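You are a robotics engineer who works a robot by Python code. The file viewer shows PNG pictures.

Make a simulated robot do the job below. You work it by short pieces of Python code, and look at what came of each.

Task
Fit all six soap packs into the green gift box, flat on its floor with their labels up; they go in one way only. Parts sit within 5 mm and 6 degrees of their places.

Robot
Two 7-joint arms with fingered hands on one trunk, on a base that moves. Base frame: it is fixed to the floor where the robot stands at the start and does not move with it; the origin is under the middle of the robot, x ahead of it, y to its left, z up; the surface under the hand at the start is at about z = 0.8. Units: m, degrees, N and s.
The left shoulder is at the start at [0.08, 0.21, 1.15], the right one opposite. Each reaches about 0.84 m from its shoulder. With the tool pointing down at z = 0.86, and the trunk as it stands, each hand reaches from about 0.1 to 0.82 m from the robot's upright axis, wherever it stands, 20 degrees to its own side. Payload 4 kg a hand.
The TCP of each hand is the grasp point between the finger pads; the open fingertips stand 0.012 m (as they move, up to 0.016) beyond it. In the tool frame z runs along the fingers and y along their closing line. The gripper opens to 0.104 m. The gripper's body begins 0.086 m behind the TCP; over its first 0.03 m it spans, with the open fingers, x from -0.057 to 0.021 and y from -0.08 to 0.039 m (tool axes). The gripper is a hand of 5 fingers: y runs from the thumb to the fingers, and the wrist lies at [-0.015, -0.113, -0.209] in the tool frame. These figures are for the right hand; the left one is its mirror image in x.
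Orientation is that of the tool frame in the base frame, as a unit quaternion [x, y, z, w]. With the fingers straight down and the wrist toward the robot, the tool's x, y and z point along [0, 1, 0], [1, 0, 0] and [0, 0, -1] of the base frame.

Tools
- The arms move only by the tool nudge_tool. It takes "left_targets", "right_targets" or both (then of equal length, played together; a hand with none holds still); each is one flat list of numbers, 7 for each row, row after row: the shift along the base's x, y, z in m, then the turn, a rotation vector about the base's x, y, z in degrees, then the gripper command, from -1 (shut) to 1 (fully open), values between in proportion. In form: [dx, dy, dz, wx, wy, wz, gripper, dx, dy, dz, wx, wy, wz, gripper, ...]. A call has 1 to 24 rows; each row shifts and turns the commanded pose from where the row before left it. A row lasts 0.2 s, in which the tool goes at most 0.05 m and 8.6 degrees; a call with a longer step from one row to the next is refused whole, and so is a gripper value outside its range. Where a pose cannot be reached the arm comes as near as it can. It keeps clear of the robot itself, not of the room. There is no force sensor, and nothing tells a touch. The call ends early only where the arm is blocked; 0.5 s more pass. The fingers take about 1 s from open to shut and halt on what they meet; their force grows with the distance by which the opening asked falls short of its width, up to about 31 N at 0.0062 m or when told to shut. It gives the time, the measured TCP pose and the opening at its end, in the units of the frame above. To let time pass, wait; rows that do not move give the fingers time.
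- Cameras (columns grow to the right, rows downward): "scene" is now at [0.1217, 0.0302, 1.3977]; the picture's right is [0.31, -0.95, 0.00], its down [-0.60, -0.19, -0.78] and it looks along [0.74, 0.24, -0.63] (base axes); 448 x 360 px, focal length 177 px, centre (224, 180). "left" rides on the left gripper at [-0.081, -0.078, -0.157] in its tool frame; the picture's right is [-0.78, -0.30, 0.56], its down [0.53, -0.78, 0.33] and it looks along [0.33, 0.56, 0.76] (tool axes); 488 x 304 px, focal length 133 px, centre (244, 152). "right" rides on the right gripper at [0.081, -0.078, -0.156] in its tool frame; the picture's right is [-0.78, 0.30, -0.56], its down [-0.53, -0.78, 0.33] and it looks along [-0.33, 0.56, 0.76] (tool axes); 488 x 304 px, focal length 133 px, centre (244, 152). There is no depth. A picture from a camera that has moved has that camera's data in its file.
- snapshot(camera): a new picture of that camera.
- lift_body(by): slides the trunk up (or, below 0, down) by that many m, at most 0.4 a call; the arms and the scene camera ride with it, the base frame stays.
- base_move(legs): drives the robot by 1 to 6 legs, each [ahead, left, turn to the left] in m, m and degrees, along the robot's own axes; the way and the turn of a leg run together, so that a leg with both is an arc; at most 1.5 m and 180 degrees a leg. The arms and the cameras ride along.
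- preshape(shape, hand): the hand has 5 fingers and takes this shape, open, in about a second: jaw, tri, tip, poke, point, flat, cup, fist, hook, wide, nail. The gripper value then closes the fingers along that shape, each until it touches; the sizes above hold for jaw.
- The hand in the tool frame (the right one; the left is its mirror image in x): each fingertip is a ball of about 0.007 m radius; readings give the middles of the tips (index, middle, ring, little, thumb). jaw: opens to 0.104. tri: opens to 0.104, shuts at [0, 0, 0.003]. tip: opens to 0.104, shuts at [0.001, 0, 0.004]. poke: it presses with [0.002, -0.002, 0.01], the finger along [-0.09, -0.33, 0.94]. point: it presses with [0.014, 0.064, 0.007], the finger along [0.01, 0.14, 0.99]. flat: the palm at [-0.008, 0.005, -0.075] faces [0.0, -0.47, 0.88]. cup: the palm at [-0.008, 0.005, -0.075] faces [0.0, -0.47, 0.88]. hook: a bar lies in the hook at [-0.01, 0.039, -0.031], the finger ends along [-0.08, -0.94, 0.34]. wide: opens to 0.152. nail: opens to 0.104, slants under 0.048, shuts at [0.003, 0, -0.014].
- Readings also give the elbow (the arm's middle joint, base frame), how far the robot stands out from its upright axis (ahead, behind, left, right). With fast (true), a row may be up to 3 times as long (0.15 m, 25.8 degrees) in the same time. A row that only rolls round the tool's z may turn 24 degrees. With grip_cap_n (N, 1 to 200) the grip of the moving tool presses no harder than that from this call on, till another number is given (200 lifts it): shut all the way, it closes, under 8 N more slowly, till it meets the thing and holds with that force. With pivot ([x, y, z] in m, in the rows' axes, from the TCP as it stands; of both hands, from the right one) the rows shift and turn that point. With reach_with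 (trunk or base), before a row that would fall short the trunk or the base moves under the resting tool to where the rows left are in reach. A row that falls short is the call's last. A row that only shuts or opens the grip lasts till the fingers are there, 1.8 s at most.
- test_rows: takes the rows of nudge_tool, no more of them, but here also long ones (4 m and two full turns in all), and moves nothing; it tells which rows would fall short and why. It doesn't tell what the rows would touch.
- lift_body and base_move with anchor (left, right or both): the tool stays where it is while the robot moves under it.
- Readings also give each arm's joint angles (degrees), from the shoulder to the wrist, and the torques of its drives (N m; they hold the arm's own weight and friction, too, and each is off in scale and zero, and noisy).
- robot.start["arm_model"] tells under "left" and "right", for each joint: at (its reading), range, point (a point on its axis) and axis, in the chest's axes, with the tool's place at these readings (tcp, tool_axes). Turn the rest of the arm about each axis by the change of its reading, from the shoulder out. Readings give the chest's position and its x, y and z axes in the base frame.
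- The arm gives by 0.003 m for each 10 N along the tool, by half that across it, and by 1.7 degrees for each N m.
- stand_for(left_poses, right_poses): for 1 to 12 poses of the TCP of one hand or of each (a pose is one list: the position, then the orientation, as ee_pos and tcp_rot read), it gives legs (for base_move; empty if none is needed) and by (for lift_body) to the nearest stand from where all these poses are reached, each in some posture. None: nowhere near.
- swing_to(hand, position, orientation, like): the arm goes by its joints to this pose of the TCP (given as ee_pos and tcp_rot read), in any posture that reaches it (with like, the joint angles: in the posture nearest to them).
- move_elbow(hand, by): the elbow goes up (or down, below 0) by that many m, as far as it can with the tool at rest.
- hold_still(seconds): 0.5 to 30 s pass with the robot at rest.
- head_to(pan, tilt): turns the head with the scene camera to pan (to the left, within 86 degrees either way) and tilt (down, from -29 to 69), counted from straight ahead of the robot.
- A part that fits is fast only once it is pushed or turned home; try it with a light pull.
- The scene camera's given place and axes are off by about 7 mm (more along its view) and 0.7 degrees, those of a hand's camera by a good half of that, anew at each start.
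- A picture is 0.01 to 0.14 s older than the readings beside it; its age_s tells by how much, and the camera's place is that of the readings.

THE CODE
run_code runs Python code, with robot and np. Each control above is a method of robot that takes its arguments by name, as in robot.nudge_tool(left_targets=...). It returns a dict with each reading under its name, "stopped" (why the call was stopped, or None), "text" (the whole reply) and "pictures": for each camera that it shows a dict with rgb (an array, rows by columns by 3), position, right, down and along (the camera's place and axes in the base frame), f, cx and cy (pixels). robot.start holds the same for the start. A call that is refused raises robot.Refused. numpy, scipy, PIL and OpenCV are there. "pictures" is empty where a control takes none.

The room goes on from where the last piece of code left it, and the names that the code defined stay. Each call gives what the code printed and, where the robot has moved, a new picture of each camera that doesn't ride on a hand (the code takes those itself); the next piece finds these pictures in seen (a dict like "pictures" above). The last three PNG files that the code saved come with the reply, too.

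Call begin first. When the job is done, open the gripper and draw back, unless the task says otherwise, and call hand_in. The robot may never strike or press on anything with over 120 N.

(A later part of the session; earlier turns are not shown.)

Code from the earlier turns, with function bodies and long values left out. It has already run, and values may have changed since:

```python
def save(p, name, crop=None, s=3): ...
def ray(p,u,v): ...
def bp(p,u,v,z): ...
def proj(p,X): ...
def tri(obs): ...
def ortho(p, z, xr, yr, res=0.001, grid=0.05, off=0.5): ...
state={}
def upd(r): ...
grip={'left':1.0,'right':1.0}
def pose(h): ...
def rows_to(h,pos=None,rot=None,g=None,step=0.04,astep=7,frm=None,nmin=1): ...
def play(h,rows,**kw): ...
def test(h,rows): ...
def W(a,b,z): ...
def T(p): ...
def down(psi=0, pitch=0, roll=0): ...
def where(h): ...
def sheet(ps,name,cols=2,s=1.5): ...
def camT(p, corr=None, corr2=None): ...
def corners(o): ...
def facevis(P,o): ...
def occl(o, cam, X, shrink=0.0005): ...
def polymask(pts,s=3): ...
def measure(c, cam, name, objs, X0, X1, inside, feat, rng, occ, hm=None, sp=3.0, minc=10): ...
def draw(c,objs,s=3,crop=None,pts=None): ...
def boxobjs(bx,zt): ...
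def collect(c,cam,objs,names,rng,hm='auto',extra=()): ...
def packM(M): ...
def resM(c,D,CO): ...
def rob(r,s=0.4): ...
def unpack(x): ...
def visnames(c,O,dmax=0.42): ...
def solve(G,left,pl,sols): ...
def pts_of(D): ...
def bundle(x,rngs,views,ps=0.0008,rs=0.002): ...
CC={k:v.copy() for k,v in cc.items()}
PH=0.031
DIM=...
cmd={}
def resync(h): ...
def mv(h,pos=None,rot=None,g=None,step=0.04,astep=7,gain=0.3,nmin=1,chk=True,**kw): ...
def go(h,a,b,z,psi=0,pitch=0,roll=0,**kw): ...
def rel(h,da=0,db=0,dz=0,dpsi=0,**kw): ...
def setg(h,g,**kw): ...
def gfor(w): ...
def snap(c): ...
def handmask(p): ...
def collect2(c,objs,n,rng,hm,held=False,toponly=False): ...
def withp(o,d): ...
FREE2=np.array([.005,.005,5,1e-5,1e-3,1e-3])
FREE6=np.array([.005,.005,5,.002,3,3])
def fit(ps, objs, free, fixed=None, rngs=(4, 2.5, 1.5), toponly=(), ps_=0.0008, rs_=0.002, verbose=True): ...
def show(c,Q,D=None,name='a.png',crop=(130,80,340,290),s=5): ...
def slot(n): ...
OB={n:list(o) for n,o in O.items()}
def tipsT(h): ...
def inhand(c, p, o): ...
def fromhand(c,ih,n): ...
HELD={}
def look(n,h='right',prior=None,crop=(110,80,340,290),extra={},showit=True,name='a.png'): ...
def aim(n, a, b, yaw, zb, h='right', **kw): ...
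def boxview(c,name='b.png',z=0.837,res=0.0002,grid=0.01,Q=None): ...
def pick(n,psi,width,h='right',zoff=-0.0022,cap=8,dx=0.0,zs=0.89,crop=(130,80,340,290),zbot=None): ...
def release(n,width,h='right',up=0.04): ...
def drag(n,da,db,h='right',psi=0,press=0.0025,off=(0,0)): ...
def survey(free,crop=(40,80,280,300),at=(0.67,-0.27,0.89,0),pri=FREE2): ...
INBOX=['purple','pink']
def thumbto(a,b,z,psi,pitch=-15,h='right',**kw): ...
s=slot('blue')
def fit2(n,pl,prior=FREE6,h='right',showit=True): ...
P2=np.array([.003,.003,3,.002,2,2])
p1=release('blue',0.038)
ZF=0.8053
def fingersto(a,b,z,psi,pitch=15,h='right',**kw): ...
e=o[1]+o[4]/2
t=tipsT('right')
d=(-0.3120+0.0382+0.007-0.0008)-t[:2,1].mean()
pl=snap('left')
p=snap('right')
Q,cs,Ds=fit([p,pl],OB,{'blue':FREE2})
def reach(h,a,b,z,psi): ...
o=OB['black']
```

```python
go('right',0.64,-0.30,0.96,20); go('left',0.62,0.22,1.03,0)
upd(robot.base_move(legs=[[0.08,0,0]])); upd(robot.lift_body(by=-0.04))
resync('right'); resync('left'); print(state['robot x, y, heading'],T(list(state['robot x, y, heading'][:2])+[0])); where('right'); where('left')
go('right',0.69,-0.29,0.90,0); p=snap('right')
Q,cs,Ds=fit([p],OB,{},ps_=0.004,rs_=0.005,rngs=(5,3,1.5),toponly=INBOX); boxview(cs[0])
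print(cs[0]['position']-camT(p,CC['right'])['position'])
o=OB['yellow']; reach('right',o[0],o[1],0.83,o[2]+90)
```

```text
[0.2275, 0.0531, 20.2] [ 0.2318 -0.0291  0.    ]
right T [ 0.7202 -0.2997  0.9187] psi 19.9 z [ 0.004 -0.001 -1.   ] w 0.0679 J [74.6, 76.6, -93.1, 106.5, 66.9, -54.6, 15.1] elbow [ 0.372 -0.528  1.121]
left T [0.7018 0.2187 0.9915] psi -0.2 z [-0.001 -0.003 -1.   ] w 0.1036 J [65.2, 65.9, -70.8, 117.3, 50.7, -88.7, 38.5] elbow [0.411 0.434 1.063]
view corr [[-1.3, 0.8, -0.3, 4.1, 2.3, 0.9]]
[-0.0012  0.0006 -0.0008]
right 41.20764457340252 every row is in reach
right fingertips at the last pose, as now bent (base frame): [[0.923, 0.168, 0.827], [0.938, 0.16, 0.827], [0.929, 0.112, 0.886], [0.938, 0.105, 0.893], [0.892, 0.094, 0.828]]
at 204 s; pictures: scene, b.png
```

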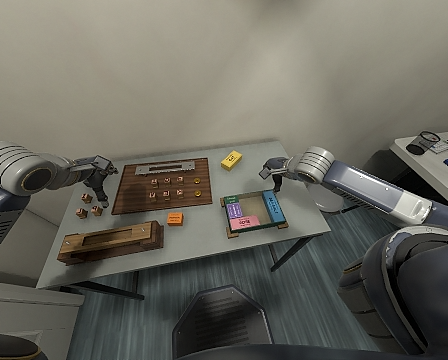

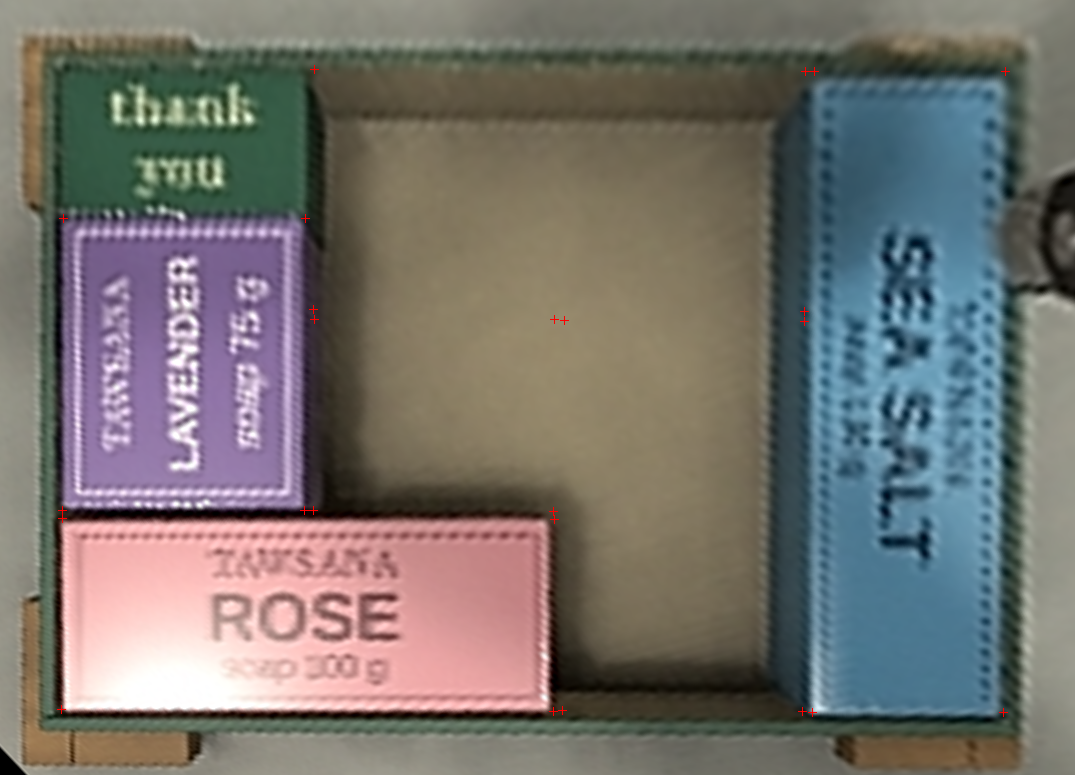

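```python
Q,cs,Ds=pick('yellow',OB['yellow'][2]+90,0.048,cap=9)
sheet([HELD['pg']['rgb'][120:240,170:300],HELD['p']['rgb'][120:240,170:300]],'b.png',s=6); where('right')
```

```text
yellow a 0.8985 b -0.1945 yaw -48.61 bottom 0.8016 tilt 0.0 -0.0 | sd [1.  1.  0.7 0.  0.  0. ] n 72 res 0.29
view corr [[-0.2, 0.1, 0.3, -0.4, -0.7, 0.1]]
(array([-0.6,  2.2,  0.7]), array([-0.06, -0.09, -0.04]))
[[ 0.9221 -0.1613  0.8266]
 [ 0.9339 -0.1732  0.8265]
 [ 0.867  -0.2199  0.8283]]
width 0.0447
[[ 0.9133 -0.1676  0.8269]
 [ 0.924  -0.1814  0.8274]
 [ 0.873  -0.2144  0.8279]]
yellow a 0.8960 b -0.1952 yaw -47.74 bottom 0.8016 tilt 0.0 -0.0 | sd [1.  1.  0.8 0.  0.  0. ] n 65 res 0.28
view corr [[-0.2, 0.1, 0.3, -0.2, -0.6, 0.1]]
yellow a 0.8950 b -0.1959 yaw -48.92 bottom 0.8595 tilt 1.2 0.1 | sd [0.7 0.6 0.7 1.3 0.8 0.8] n 65 res 0.09
view corr [[0.1, 0.0, -0.1, -0.3, -0.3, -0.1]]
tip bottoms [0.8756 0.8756 0.8764] width 0.0424 slot [ 0.672  -0.2218 89.802 ]
right T [ 0.8972 -0.1941  0.8863] psi 41.2 z [ 0.001  0.002 -1.   ] w 0.0424 J [32.0, 74.5, -82.1, 54.6, 87.2, -52.5, -24.6] elbow [ 0.547 -0.41   1.106]
at 212 s; pictures: scene, a.png, b.png
```

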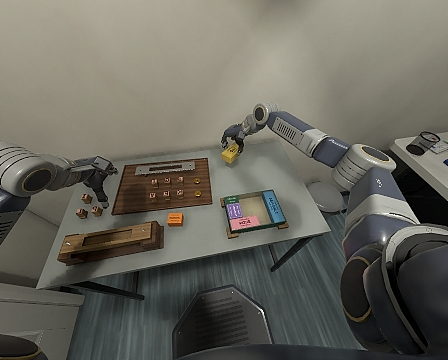

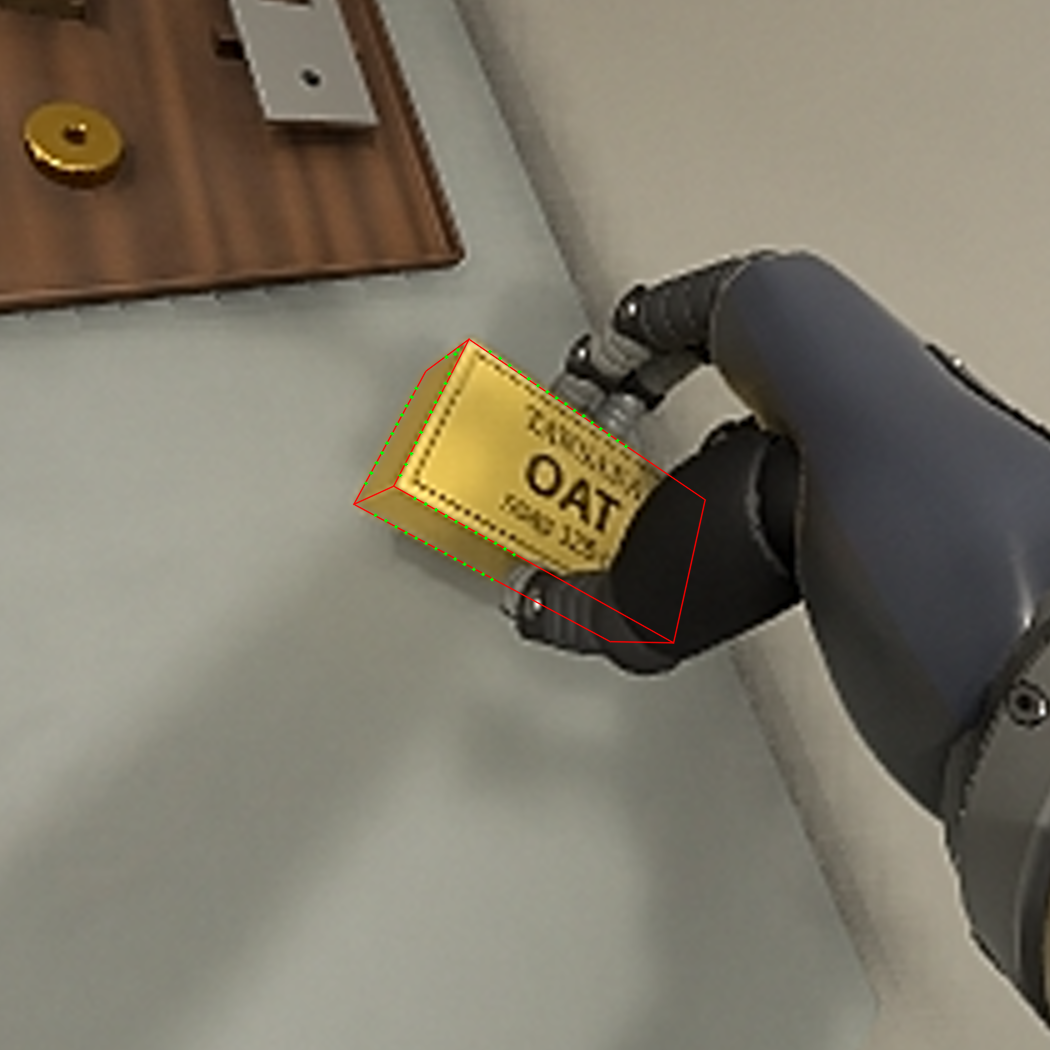

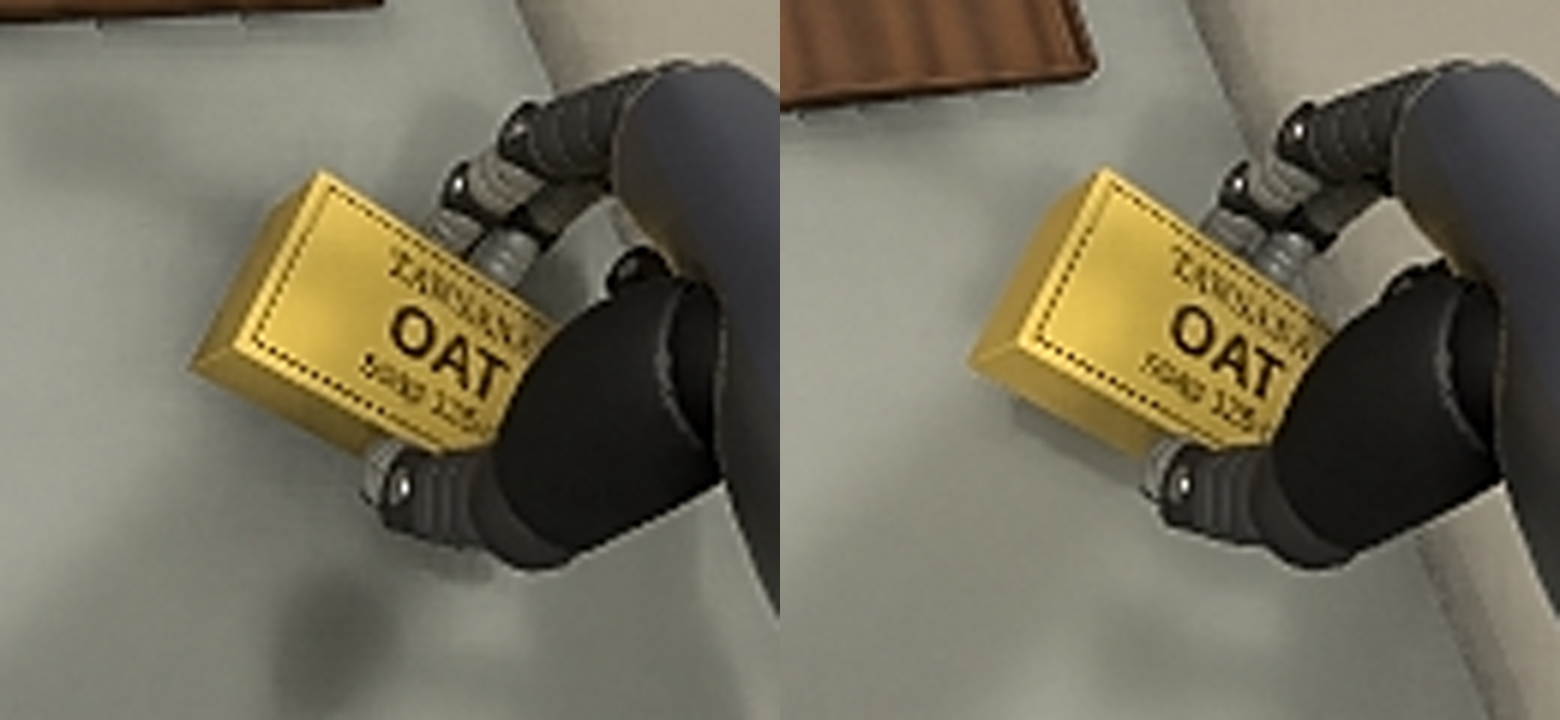

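```python
s=slot('yellow'); tgt=(s[0]-0.003,-0.2219,s[2]-180)
aim('yellow',*tgt,0.862,step=0.025,astep=5); aim('yellow',*tgt,0.843,step=0.008); print(state['err']); where('right')
go('left',0.76,0.03,0.93,-45); where('left')
pl=snap('left'); Q,cs,Ds=fit2('yellow',pl,FREE6)
```

```text
(array([-0.3, -1. , -0.3]), array([0.01, 0.04, 0.17]))
right T [ 0.6722 -0.2234  0.8704] psi 0.2 z [ 0.  0. -1.] w 0.0431 J [66.0, 65.6, -104.8, 119.9, 29.4, -71.0, 62.4] elbow [ 0.405 -0.5    1.068]
left T [0.7608 0.033  0.9271] psi -45.0 z [ 0.  0. -1.] w 0.1036 J [36.9, 64.3, -75.7, 93.5, 61.0, -67.4, 5.2] elbow [0.516 0.356 1.054]
yellow a 0.6681 b -0.2240 yaw -89.59 bottom 0.8413 tilt 0.7 -0.4 | sd [0.2 0.3 0.3 0.4 0.3 0.6] n 158 res 0.19
view corr [[-0.2, 0.8, -0.1, -0.3, -1.5, 2.2], [0.0, 0.5, -0.2, 2.5, 1.4, 2.0]]
tip bottoms [0.8598 0.8607 0.8612] bottom corners [[0.6926, -0.2727, 0.8408], [0.6919, -0.1746, 0.8421], [0.6439, -0.1749, 0.8417], [0.6446, -0.273, 0.8405]]
at 218 s; pictures: scene, a.png, b.png
```

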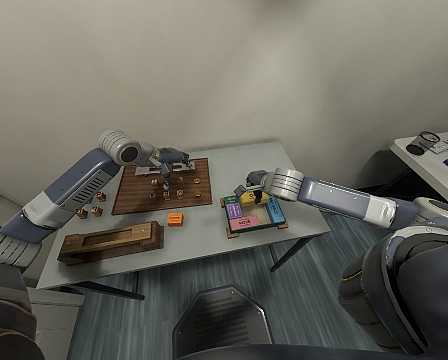

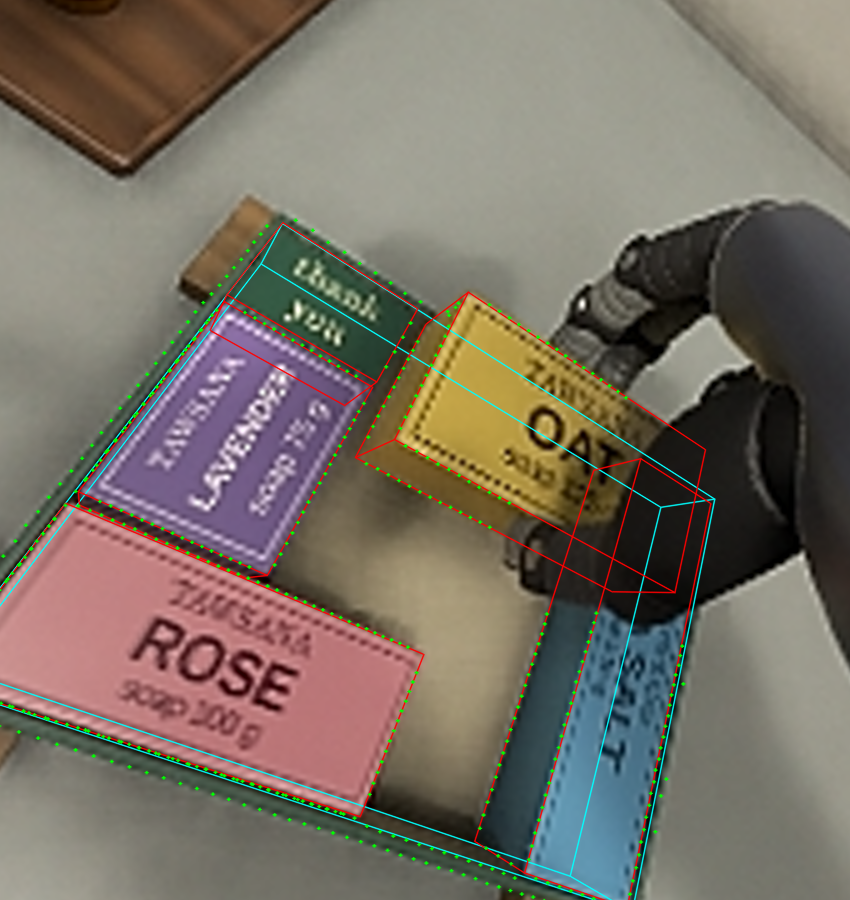

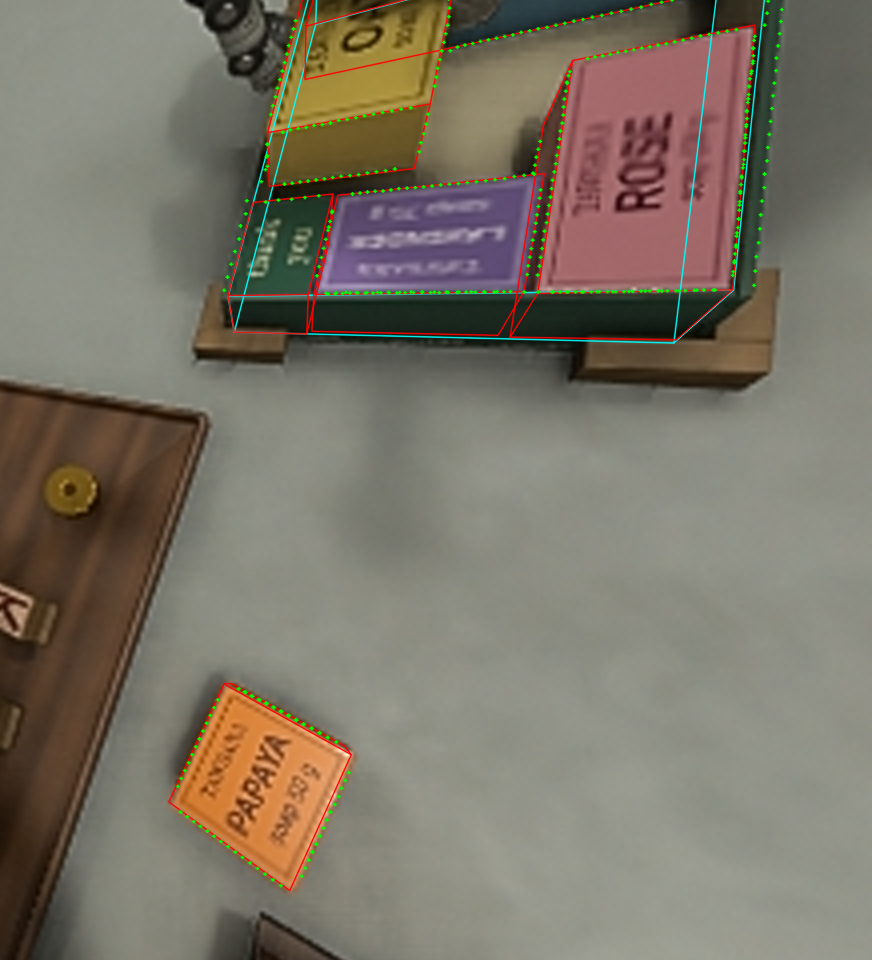

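```python
tgt=(s[0]-0.003,-0.2217,s[2]-180)
aim('yellow',*tgt,0.840,step=0.002)
pl=snap('left'); Q,cs,Ds=fit2('yellow',pl,P2,showit=False)
if abs(Q['yellow'][1]-tgt[1])<0.001:
    aim('yellow',*tgt,0.8315,step=0.0025); print(state['err'])
    pl=snap('left'); Q,cs,Ds=fit2('yellow',pl,FREE6)
```

```text
yellow a 0.6694 b -0.2217 yaw -90.12 bottom 0.8403 tilt 0.9 -0.5 | sd [0.2 0.3 0.3 0.4 0.3 0.6] n 156 res 0.16
view corr [[0.4, -0.6, -0.1, 0.7, 0.0, 1.4], [-0.0, 0.6, -0.2, 2.3, 1.3, 1.9]]
tip bottoms [0.8588 0.8597 0.8602] bottom corners [[0.6935, -0.2705, 0.8398], [0.6937, -0.1725, 0.8413], [0.6457, -0.1723, 0.8409], [0.6455, -0.2704, 0.8393]]
(array([ 0.3, -0.5,  1.5]), array([0.04, 0.2 , 0.28]))
yellow a 0.6685 b -0.2216 yaw -90.23 bottom 0.8319 tilt 0.9 -0.4 | sd [0.2 0.3 0.3 0.4 0.3 0.7] n 142 res 0.15
view corr [[-0.1, 0.5, -0.4, 0.3, -2.0, 1.6], [-0.0, 0.5, -0.2, 2.0, 1.3, 2.1]]
tip bottoms [0.8512 0.8521 0.8528] bottom corners [[0.6924, -0.2705, 0.8313], [0.6928, -0.1724, 0.8328], [0.6448, -0.1722, 0.8325], [0.6444, -0.2703, 0.831]]
at 220 s; pictures: scene, a.png, b.png
```

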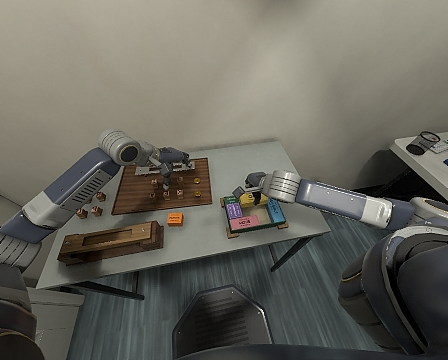

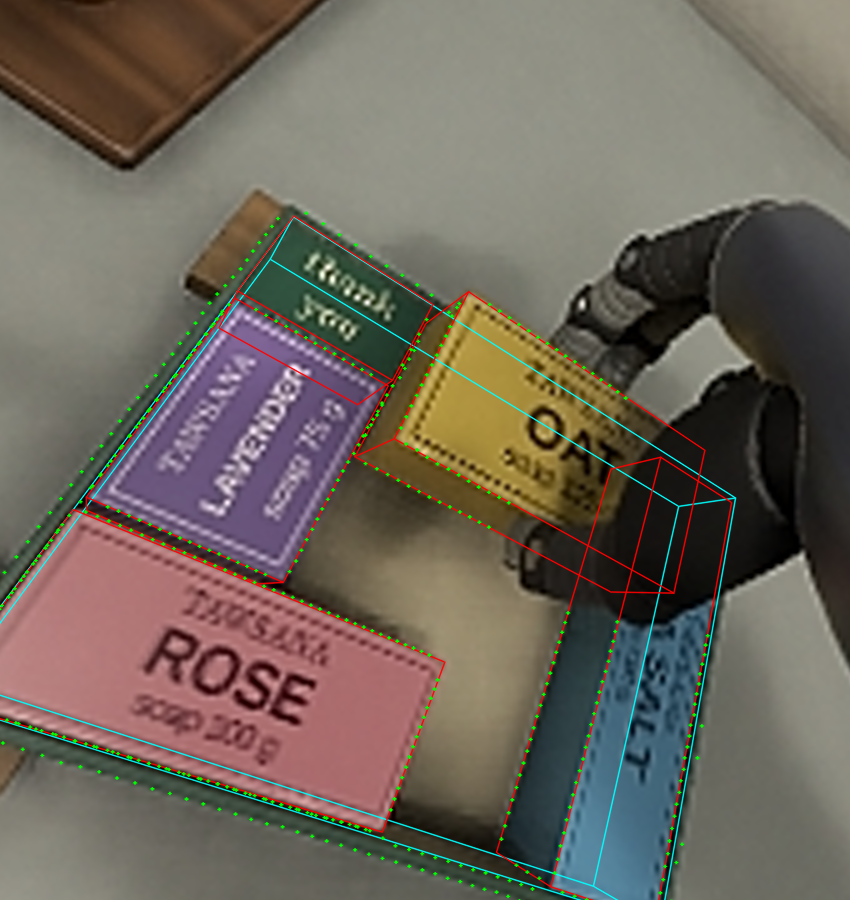

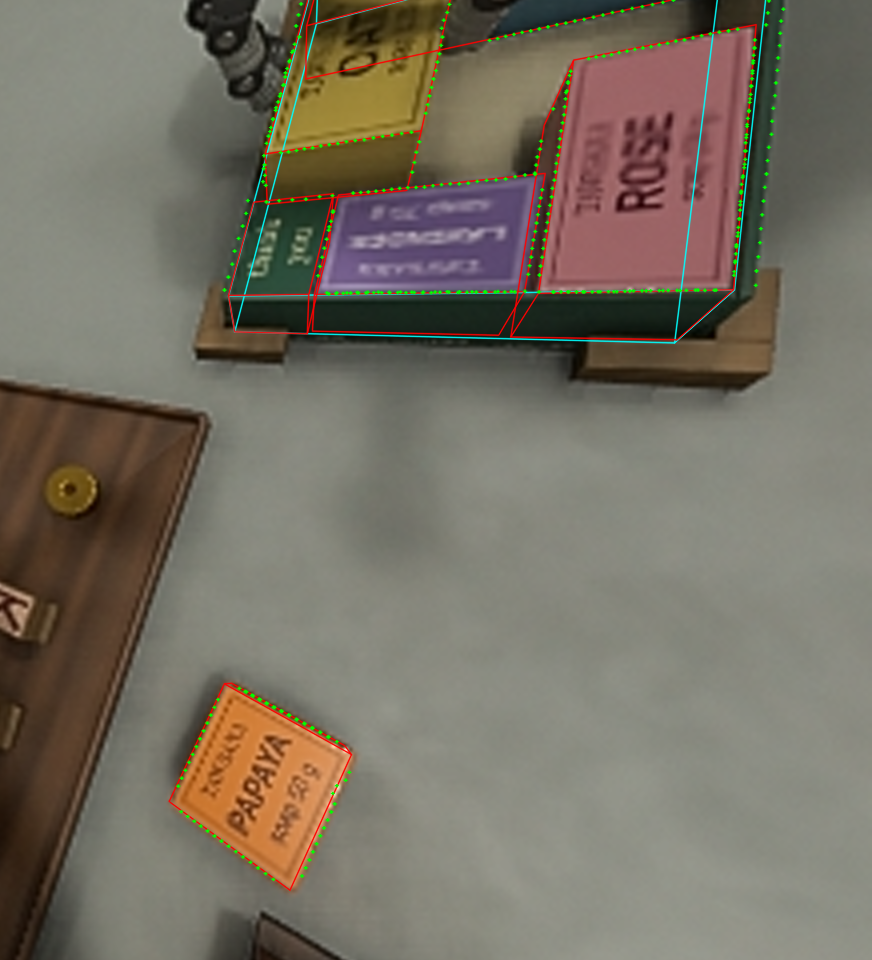

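```python
aim('yellow',s[0]-0.002,-0.2215,s[2]-180,0.821,step=0.003)
aim('yellow',s[0]+0.0007,-0.2215,s[2]-180,0.8195,step=0.002); print(state['err'])
pl=snap('left'); Q,cs,Ds=fit2('yellow',pl,FREE6,showit=False)
p1=release('yellow',0.048)
go('right',0.70,-0.31,0.89,0)
pl=snap('left'); p=snap('right')
Q,cs,Ds=fit([p,pl],OB,{'yellow':np.array([.004,.004,4,.002,2,2]),'blue':FREE2,'purple':FREE2,'pink':FREE2},toponly=INBOX)
boxview(cs[0]);
```

```text
(array([-0.6, -0.9, -0. ]), array([0.04, 0.2 , 0.25]))
yellow a 0.6720 b -0.2212 yaw -90.29 bottom 0.8206 tilt 1.4 -0.4 | sd [0.2 0.4 0.3 0.5 0.4 0.5] n 143 res 0.15
view corr [[-0.1, 0.7, -0.4, 1.0, -2.5, 1.4], [0.0, 0.4, -0.2, 2.2, 1.6, 2.3]]
tip bottoms [0.8373 0.8382 0.8385] bottom corners [[0.6958, -0.27, 0.8196], [0.6963, -0.172, 0.822], [0.6483, -0.1717, 0.8216], [0.6478, -0.2698, 0.8193]]
widths 0.0435 0.0595
yellow a 0.6726 b -0.2211 yaw -90.77 bottom 0.8056 tilt -0.9 -6.7 | sd [0.2 0.3 0.2 0.4 0.5 0.5] n 183 res 0.17
blue a 0.6310 b -0.2914 yaw 179.64 bottom 0.8050 tilt -0.0 -0.0 | sd [0.2 0.2 0.3 0.  0.  0. ] n 221 res 0.30
purple a 0.6376 b -0.1463 yaw 0.02 bottom 0.8053 tilt -0.0 -0.0 | sd [0.1 0.1 0.3 0.  0.  0. ] n 165 res 0.20
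pink a 0.5866 b -0.1709 yaw 90.17 bottom 0.8053 tilt 0.0 0.0 | sd [0.1 0.2 0.2 0.  0.  0. ] n 237 res 0.39
view corr [[-1.3, 0.1, 1.2, 1.2, -0.1, -1.4], [-0.2, 0.5, -0.1, 3.1, 1.4, 2.3]]
at 227 s; pictures: scene, b.png
```

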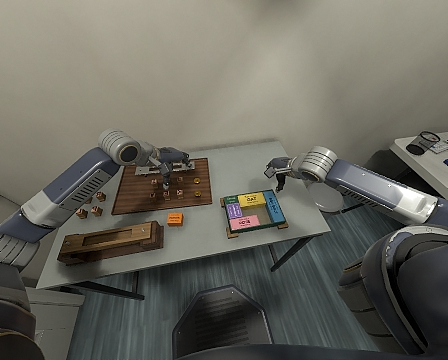

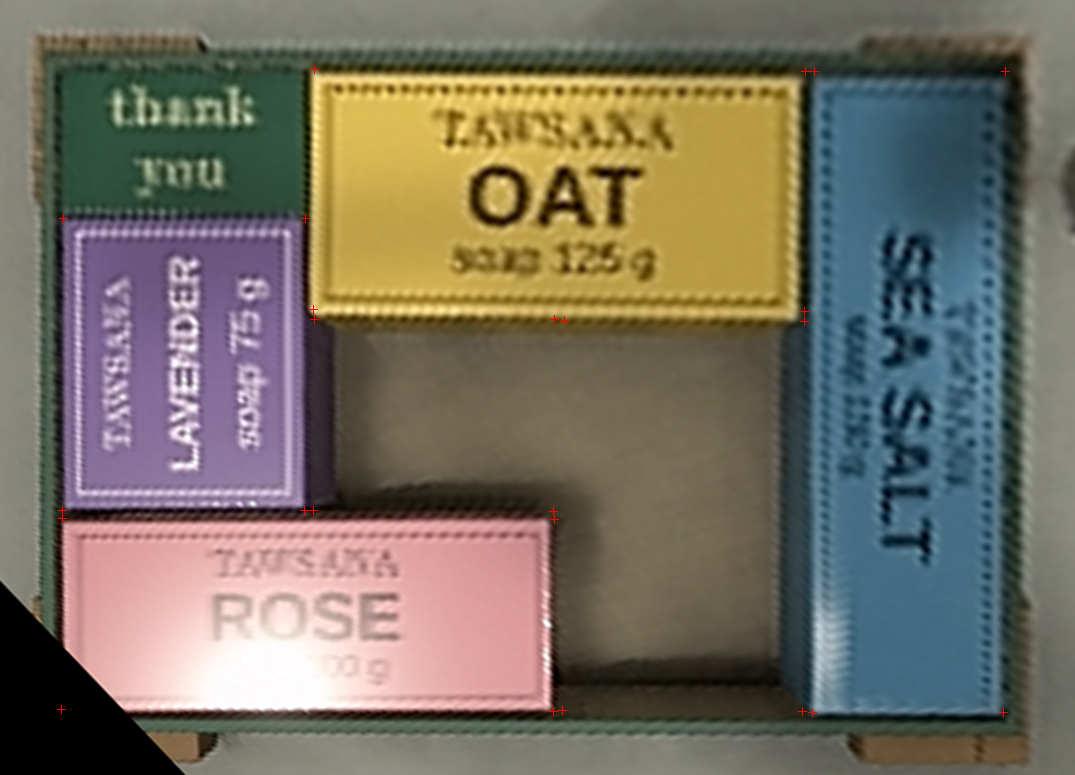

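```python
show(cs[1],Q,Ds[1],name='a.png',crop=(310,10,488,150),s=6); save(pl,'b.png',(310,10,488,150),6)
OB['yellow']=[0.671,-0.2211,-90.2,*DIM['yellow'],ZF,ZF+PH]
Q,cs,Ds=fit([p,pl],OB,{'yellow':np.array([.004,.004,4,.002,2,2])},toponly=INBOX,rngs=(2,1.5))
show(cs[1],Q,Ds[1],name='c.png',crop=(310,10,488,150),s=6)
```

```text
yellow a 0.6715 b -0.2209 yaw -90.75 bottom 0.8057 tilt -0.8 -2.6 | sd [0.3 0.2 0.3 0.4 0.5 1.2] n 155 res 0.23
view corr [[-1.3, -0.1, 1.1, 0.8, 0.0, -1.4], [-0.1, 0.9, -0.2, 3.7, 1.3, 1.8]]
at 227 s; pictures: a.png, b.png, c.png
```

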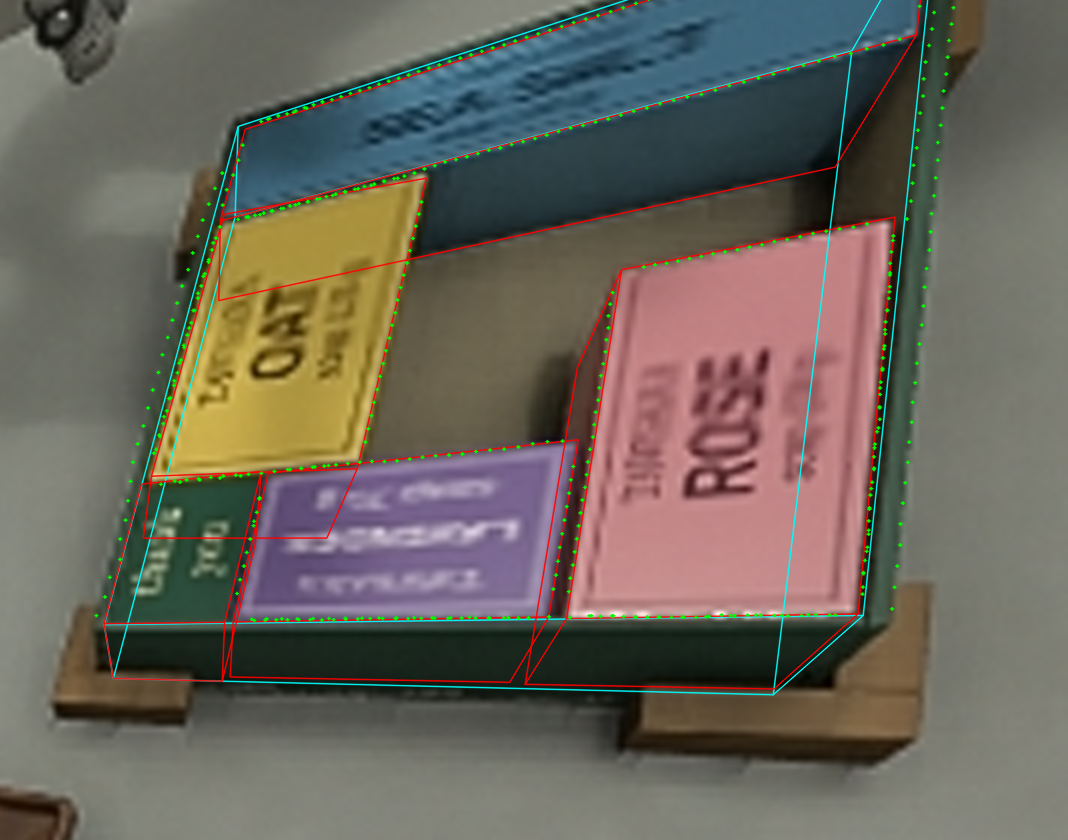

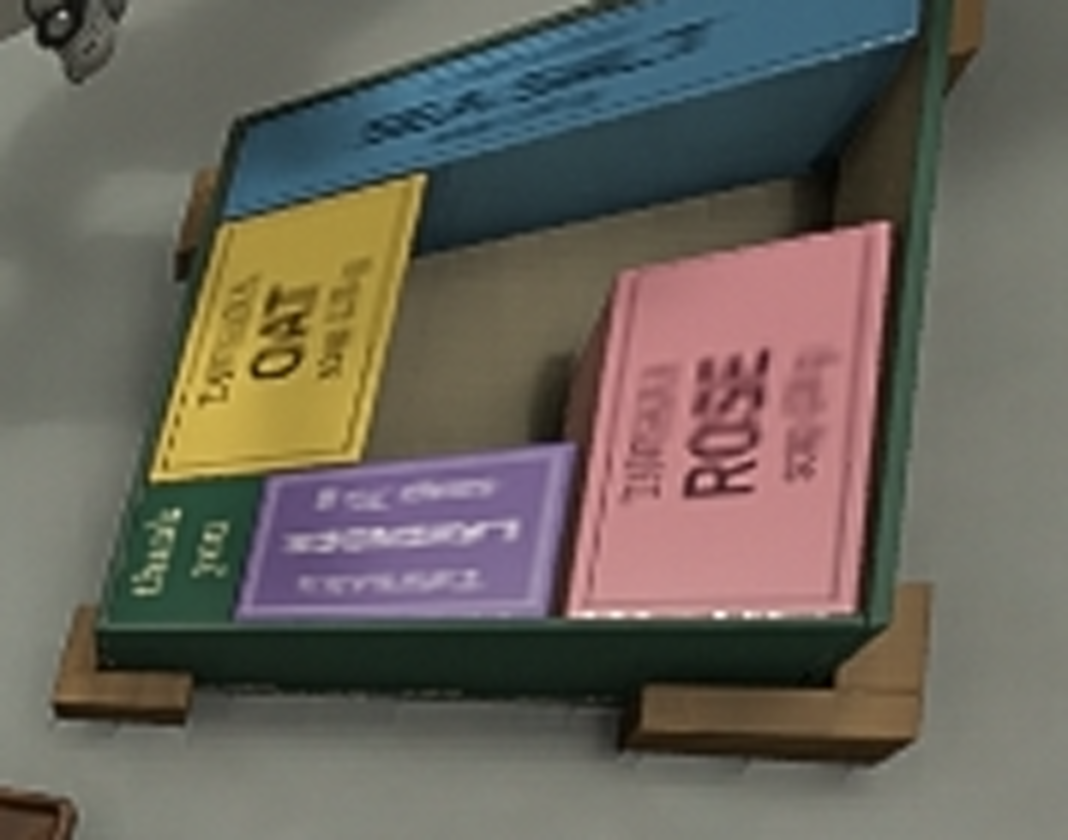

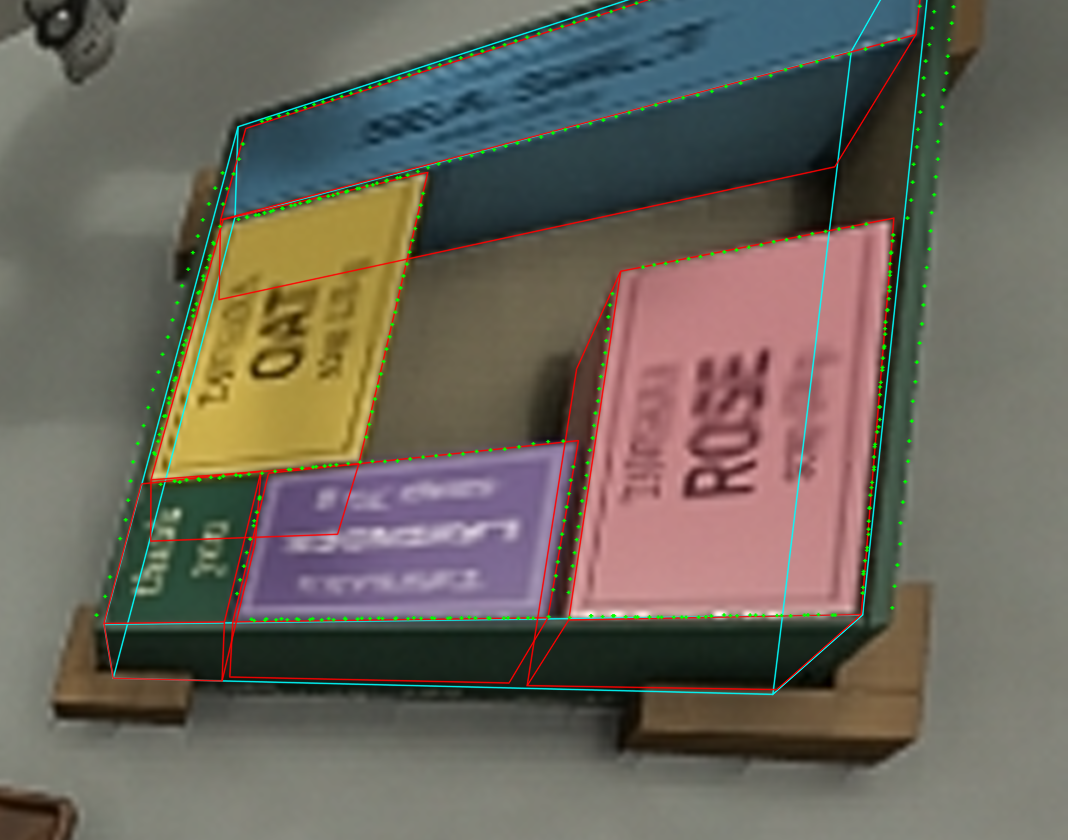

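```python
INBOX.append('yellow')
OB['yellow']=[0.671,-0.2211,-90.2,*DIM['yellow'],ZF,ZF+PH]
Q,cs,Ds=fit([p,pl],OB,{'yellow':FREE2},toponly=INBOX,rngs=(2,1.5)); OB['yellow']=Q['yellow']
setg('right',gfor(0.066),grip_cap_n=8)
o=OB['yellow']; e=o[0]-o[4]/2
thumbto(e-0.012,-0.224,0.865,0)
thumbto(e-0.012,-0.224,0.830,0,step=0.008); print(tipsT('right'),state['err']); where('right')
t=tipsT('right'); d=(0.6974-0.048-0.007+0.001)-t[2,0]; print('push',d)
rel('right',da=d,step=0.002,gain=0); print(tipsT('right'),state['err'])
rel('right',da=-0.004,gain=0); rel('right',dz=0.045,step=0.012)
p,c=survey(['yellow','blue','pink','purple'],at=(0.70,-0.31,0.89,0))
```

```text
yellow a 0.6708 b -0.2209 yaw -90.72 bottom 0.8053 tilt -0.0 -0.0 | sd [0.2 0.2 0.3 0.  0.  0. ] n 154 res 0.34
view corr [[-1.3, -0.1, 1.1, 0.7, -0.2, -1.4], [-0.1, 0.8, -0.2, 3.4, 1.5, 1.9]]
[[ 0.7126 -0.2159  0.8499]
 [ 0.7128 -0.2341  0.849 ]
 [ 0.6349 -0.2251  0.8292]] (array([ 0.1, -1. , -0.8]), array([-0.31, -0.05,  0.04]))
right T [ 0.6735 -0.2253  0.8429] psi 0.1 z [ 0.26  -0.005 -0.966] w 0.0669 J [81.2, 52.7, -121.8, 121.4, -4.0, -59.6, 66.3] elbow [ 0.336 -0.486  1.013]
push 0.008518910443967465
[[ 0.7199 -0.2145  0.8505]
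 [ 0.7202 -0.2327  0.8496]
 [ 0.6413 -0.224   0.8293]] (array([-1.1,  0.6,  0.1]), array([-0.22, -0.04,  0.02]))
yellow a 0.6706 b -0.2211 yaw -90.90 bottom 0.8053 tilt -0.0 -0.0 | sd [0.2 0.3 0.4 0.  0.  0. ] n 90 res 0.27
blue a 0.6310 b -0.2915 yaw 179.53 bottom 0.8050 tilt -0.0 -0.0 | sd [0.2 0.3 0.3 0.  0.  0. ] n 112 res 0.25
pink a 0.5863 b -0.1710 yaw 90.33 bottom 0.8053 tilt 0.0 0.0 | sd [0.1 0.2 0.2 0.  0.  0. ] n 144 res 0.75
purple a 0.6375 b -0.1463 yaw 0.23 bottom 0.8053 tilt -0.0 -0.0 | sd [0.2 0.2 0.4 0.  0.  0. ] n 102 res 0.21
view corr [[-1.9, 0.4, 0.6, 1.6, -1.5, -1.9]]
yellow off its place (mm, deg) [-1.4  0.7] -0.7
blue off its place (mm, deg) [-0.7  0.2] -0.3
pink off its place (mm, deg) [-0.8  0.5] 0.5
purple off its place (mm, deg) [0.3 0.4] 0.4
at 235 s; pictures: scene, b.png
```

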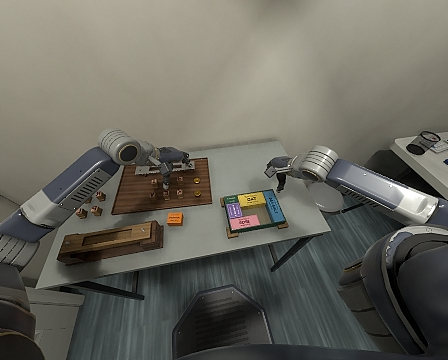

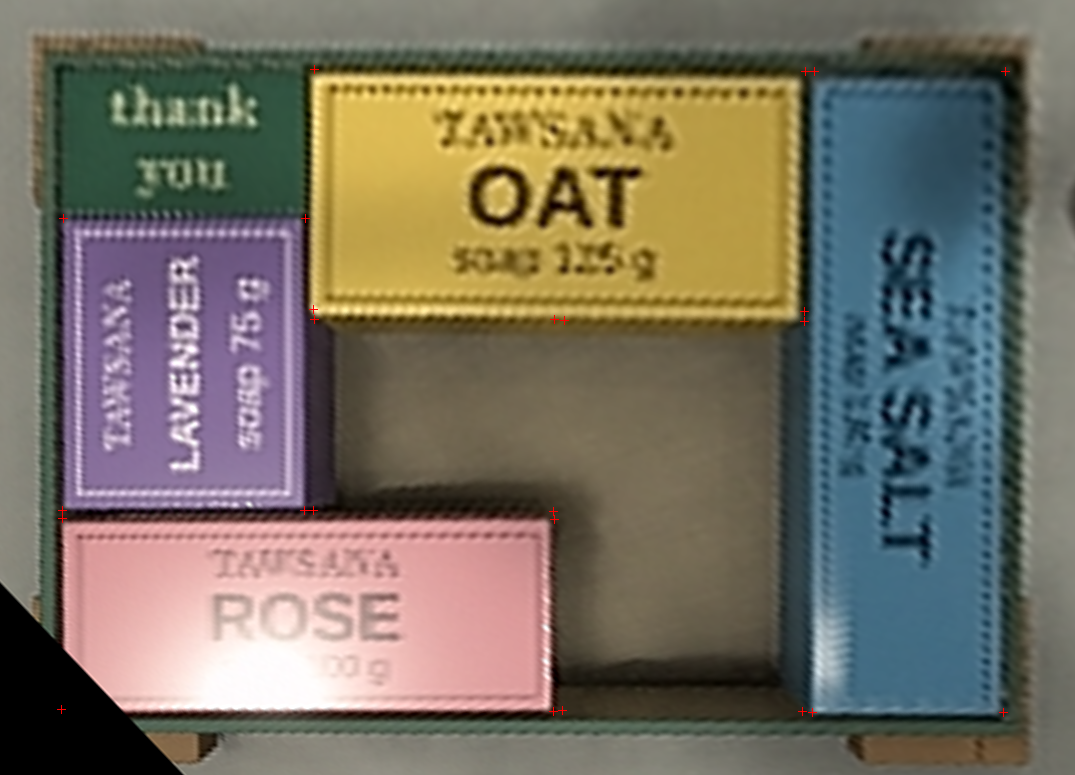

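```python
thumbto(0.636,-0.226,0.865,0)
thumbto(0.636,-0.226,0.830,0,step=0.008); print(tipsT('right'),state['err'])
t=tipsT('right'); d=0.6450-t[2,0]; print('push',d)
rel('right',da=d,step=0.002,gain=0); print(tipsT('right'),state['err'])
p=snap('right'); p['held']=True; pl=snap('left')
Q,cs,Ds=fit([p,pl],OB,{'yellow':FREE2},toponly=INBOX,rngs=(3,2,1.5)); show(cs[0],Q,Ds[0],crop=(130,90,300,270))
```

```text
[[ 0.7137 -0.2176  0.849 ]
 [ 0.7139 -0.2358  0.848 ]
 [ 0.6357 -0.2263  0.829 ]] (array([-0.3, -0.3, -1. ]), array([-0.04, -0.02, -0.09]))
push 0.009284617752056468
[[ 0.7222 -0.2191  0.8499]
 [ 0.7225 -0.2373  0.8489]
 [ 0.6427 -0.2285  0.8293]] (array([-1. , -1.8,  0.3]), array([ 0.  ,  0.14, -0.06]))
yellow a 0.6719 b -0.2204 yaw -90.21 bottom 0.8053 tilt -0.0 -0.0 | sd [0.2 0.3 0.4 0.  0.  0. ] n 109 res 0.25
view corr [[-0.1, -0.3, -0.5, 1.0, -1.5, -2.1], [-0.1, 0.2, -0.4, 1.7, 1.4, 2.8]]
at 239 s; pictures: scene, a.png
```

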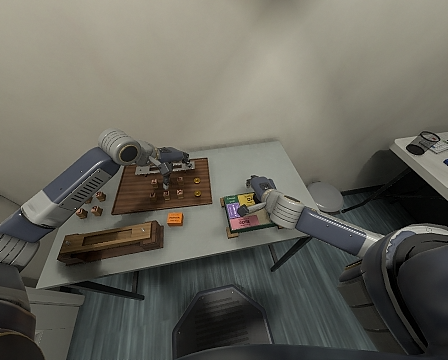

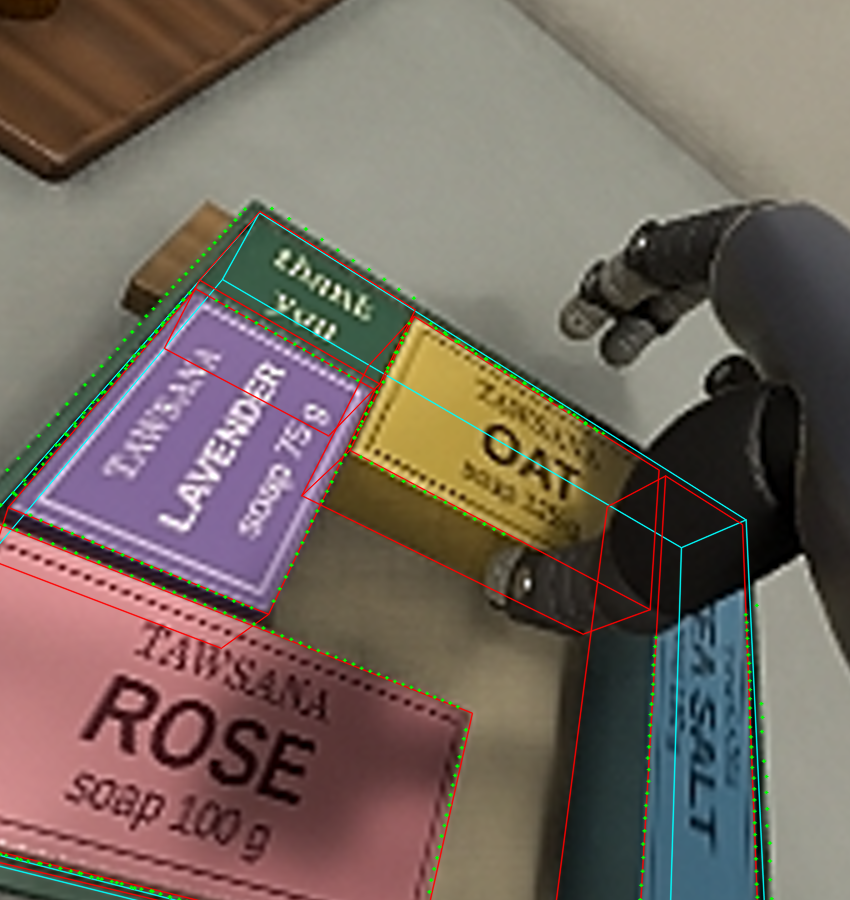

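```python
rel('right',da=0.0022,step=0.0012,gain=0); print(tipsT('right'),state['err'])
rel('right',da=-0.005,gain=0); rel('right',dz=0.045,step=0.012)
OB['yellow']=Q['yellow']
p,c=survey(['yellow','blue','pink','purple'],at=(0.70,-0.33,0.89,0))
for n in INBOX: print(n,np.round(corners(OB[n])[4:,:2],4).tolist())
```

```text
[[ 0.7253 -0.2173  0.8507]
 [ 0.7255 -0.2355  0.8497]
 [ 0.6446 -0.2263  0.8299]] (array([-0.2,  0.1,  1.1]), array([ 0.02,  0.15, -0.15]))
yellow a 0.6679 b -0.2222 yaw -90.12 bottom 0.8053 tilt -0.0 -0.0 | sd [0.2 0.2 0.3 0.  0.  0. ] n 99 res 0.30
blue a 0.6311 b -0.2916 yaw 180.12 bottom 0.8050 tilt -0.0 -0.0 | sd [0.2 0.2 0.3 0.  0.  0. ] n 118 res 0.37
pink a 0.5862 b -0.1701 yaw 88.98 bottom 0.8053 tilt 0.0 0.0 | sd [0.1 0.3 0.2 0.  0.  0. ] n 96 res 0.65
purple a 0.6376 b -0.1466 yaw 0.44 bottom 0.8053 tilt -0.0 -0.0 | sd [0.2 0.1 0.3 0.  0.  0. ] n 104 res 0.19
view corr [[-0.4, 0.6, -0.1, -0.2, -0.7, -1.0]]
yellow off its place (mm, deg) [-4.1 -0.4] 0.1
blue off its place (mm, deg) [-0.6  0.1] 0.3
pink off its place (mm, deg) [-0.9  1.4] -0.8
purple off its place (mm, deg) [0.4 0.1] 0.6
purple [[0.6666, -0.1222], [0.6082, -0.1226], [0.6086, -0.171], [0.667, -0.1706]]
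pink [[0.568, -0.1206], [0.5662, -0.2189], [0.6045, -0.2196], [0.6063, -0.1213]]
blue [[0.567, -0.3108], [0.6952, -0.3105], [0.6952, -0.2723], [0.567, -0.2726]]
yellow [[0.6918, -0.2713], [0.692, -0.1732], [0.644, -0.1731], [0.6438, -0.2712]]
at 244 s; pictures: scene, b.png
```

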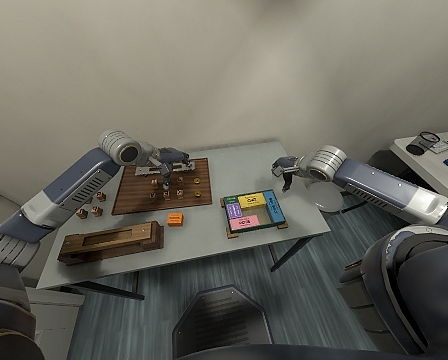

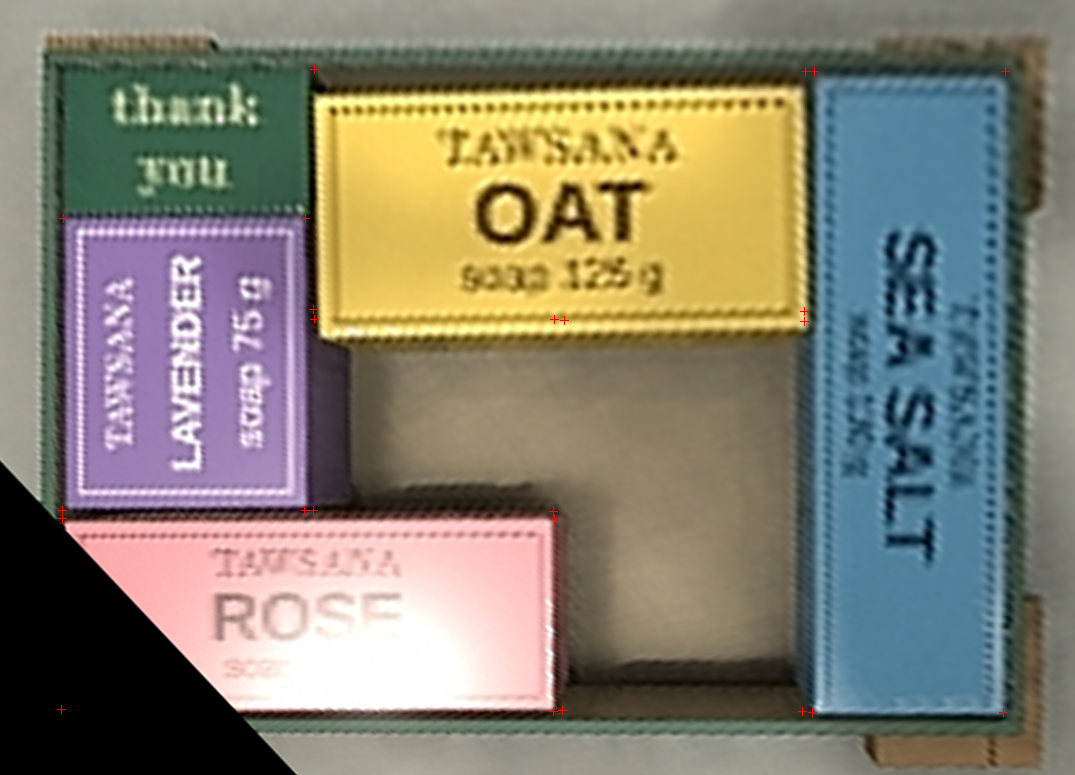

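```python
thumbto(0.630,-0.230,0.865,0)
thumbto(0.630,-0.230,0.830,0,step=0.008); print(tipsT('right')[2],state['err'])
def chk(n,**kw):
    p=snap('right'); p['held']=True; pl=snap('left')
    Q,cs,Ds=fit([p,pl],OB,{n:kw.get('pri',FREE2)},toponly=[m for m in INBOX if m!=n],rngs=(4,2,1.5)); OB[n]=Q[n]; return p,pl
pa,_=chk('yellow')
thumbto(0.6455,-0.230,0.830,0,step=0.002,gain=0); print(tipsT('right')[2],state['err'])
pb,plb=chk('yellow')
rel('right',da=-0.014,step=0.003,gain=0); print(tipsT('right')[2],state['err'])
pc,plc=chk('yellow')
sheet([q['rgb'][120:230,170:280] for q in (pa,pb,pc)],'a.png',cols=3,s=5)
sheet([q['rgb'][10:130,320:440] for q in (plb,plc)],'b.png',cols=2,s=6)
```

```text
[ 0.6294 -0.2283  0.8295] (array([-0.5,  1.7, -0.7]), array([-0.07,  0.23, -0.09]))
yellow a 0.6675 b -0.2209 yaw -89.25 bottom 0.8053 tilt -0.0 -0.0 | sd [0.2 0.3 0.4 0.  0.  0. ] n 129 res 0.28
view corr [[0.1, 0.1, 0.4, -3.4, 1.2, 0.9], [-0.0, 0.7, -0.3, 4.1, 1.6, 3.7]]
[ 0.6431 -0.2283  0.8292] (array([-0.8,  1.5,  0. ]), array([-0.07,  0.23, -0.09]))
yellow a 0.6720 b -0.2204 yaw -90.35 bottom 0.8053 tilt -0.0 -0.0 | sd [0.2 0.3 0.3 0.  0.  0. ] n 145 res 0.21
view corr [[0.4, 0.3, -1.7, -2.6, -0.3, 0.4], [-0.1, 0.6, -0.3, 3.9, 1.7, 3.9]]
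[ 0.6322 -0.2321  0.8298] (array([-0. , -1.6, -0.3]), array([-0.1 ,  0.07, -0.1 ]))
yellow a 0.6719 b -0.2205 yaw -90.45 bottom 0.8053 tilt -0.0 -0.0 | sd [0.2 0.3 0.3 0.  0.  0. ] n 147 res 0.22
view corr [[-0.6, -1.5, 0.0, -1.5, 0.3, 1.9], [-0.1, 0.7, -0.4, 4.3, 1.4, 3.8]]
at 249 s; pictures: scene, a.png, b.png
```

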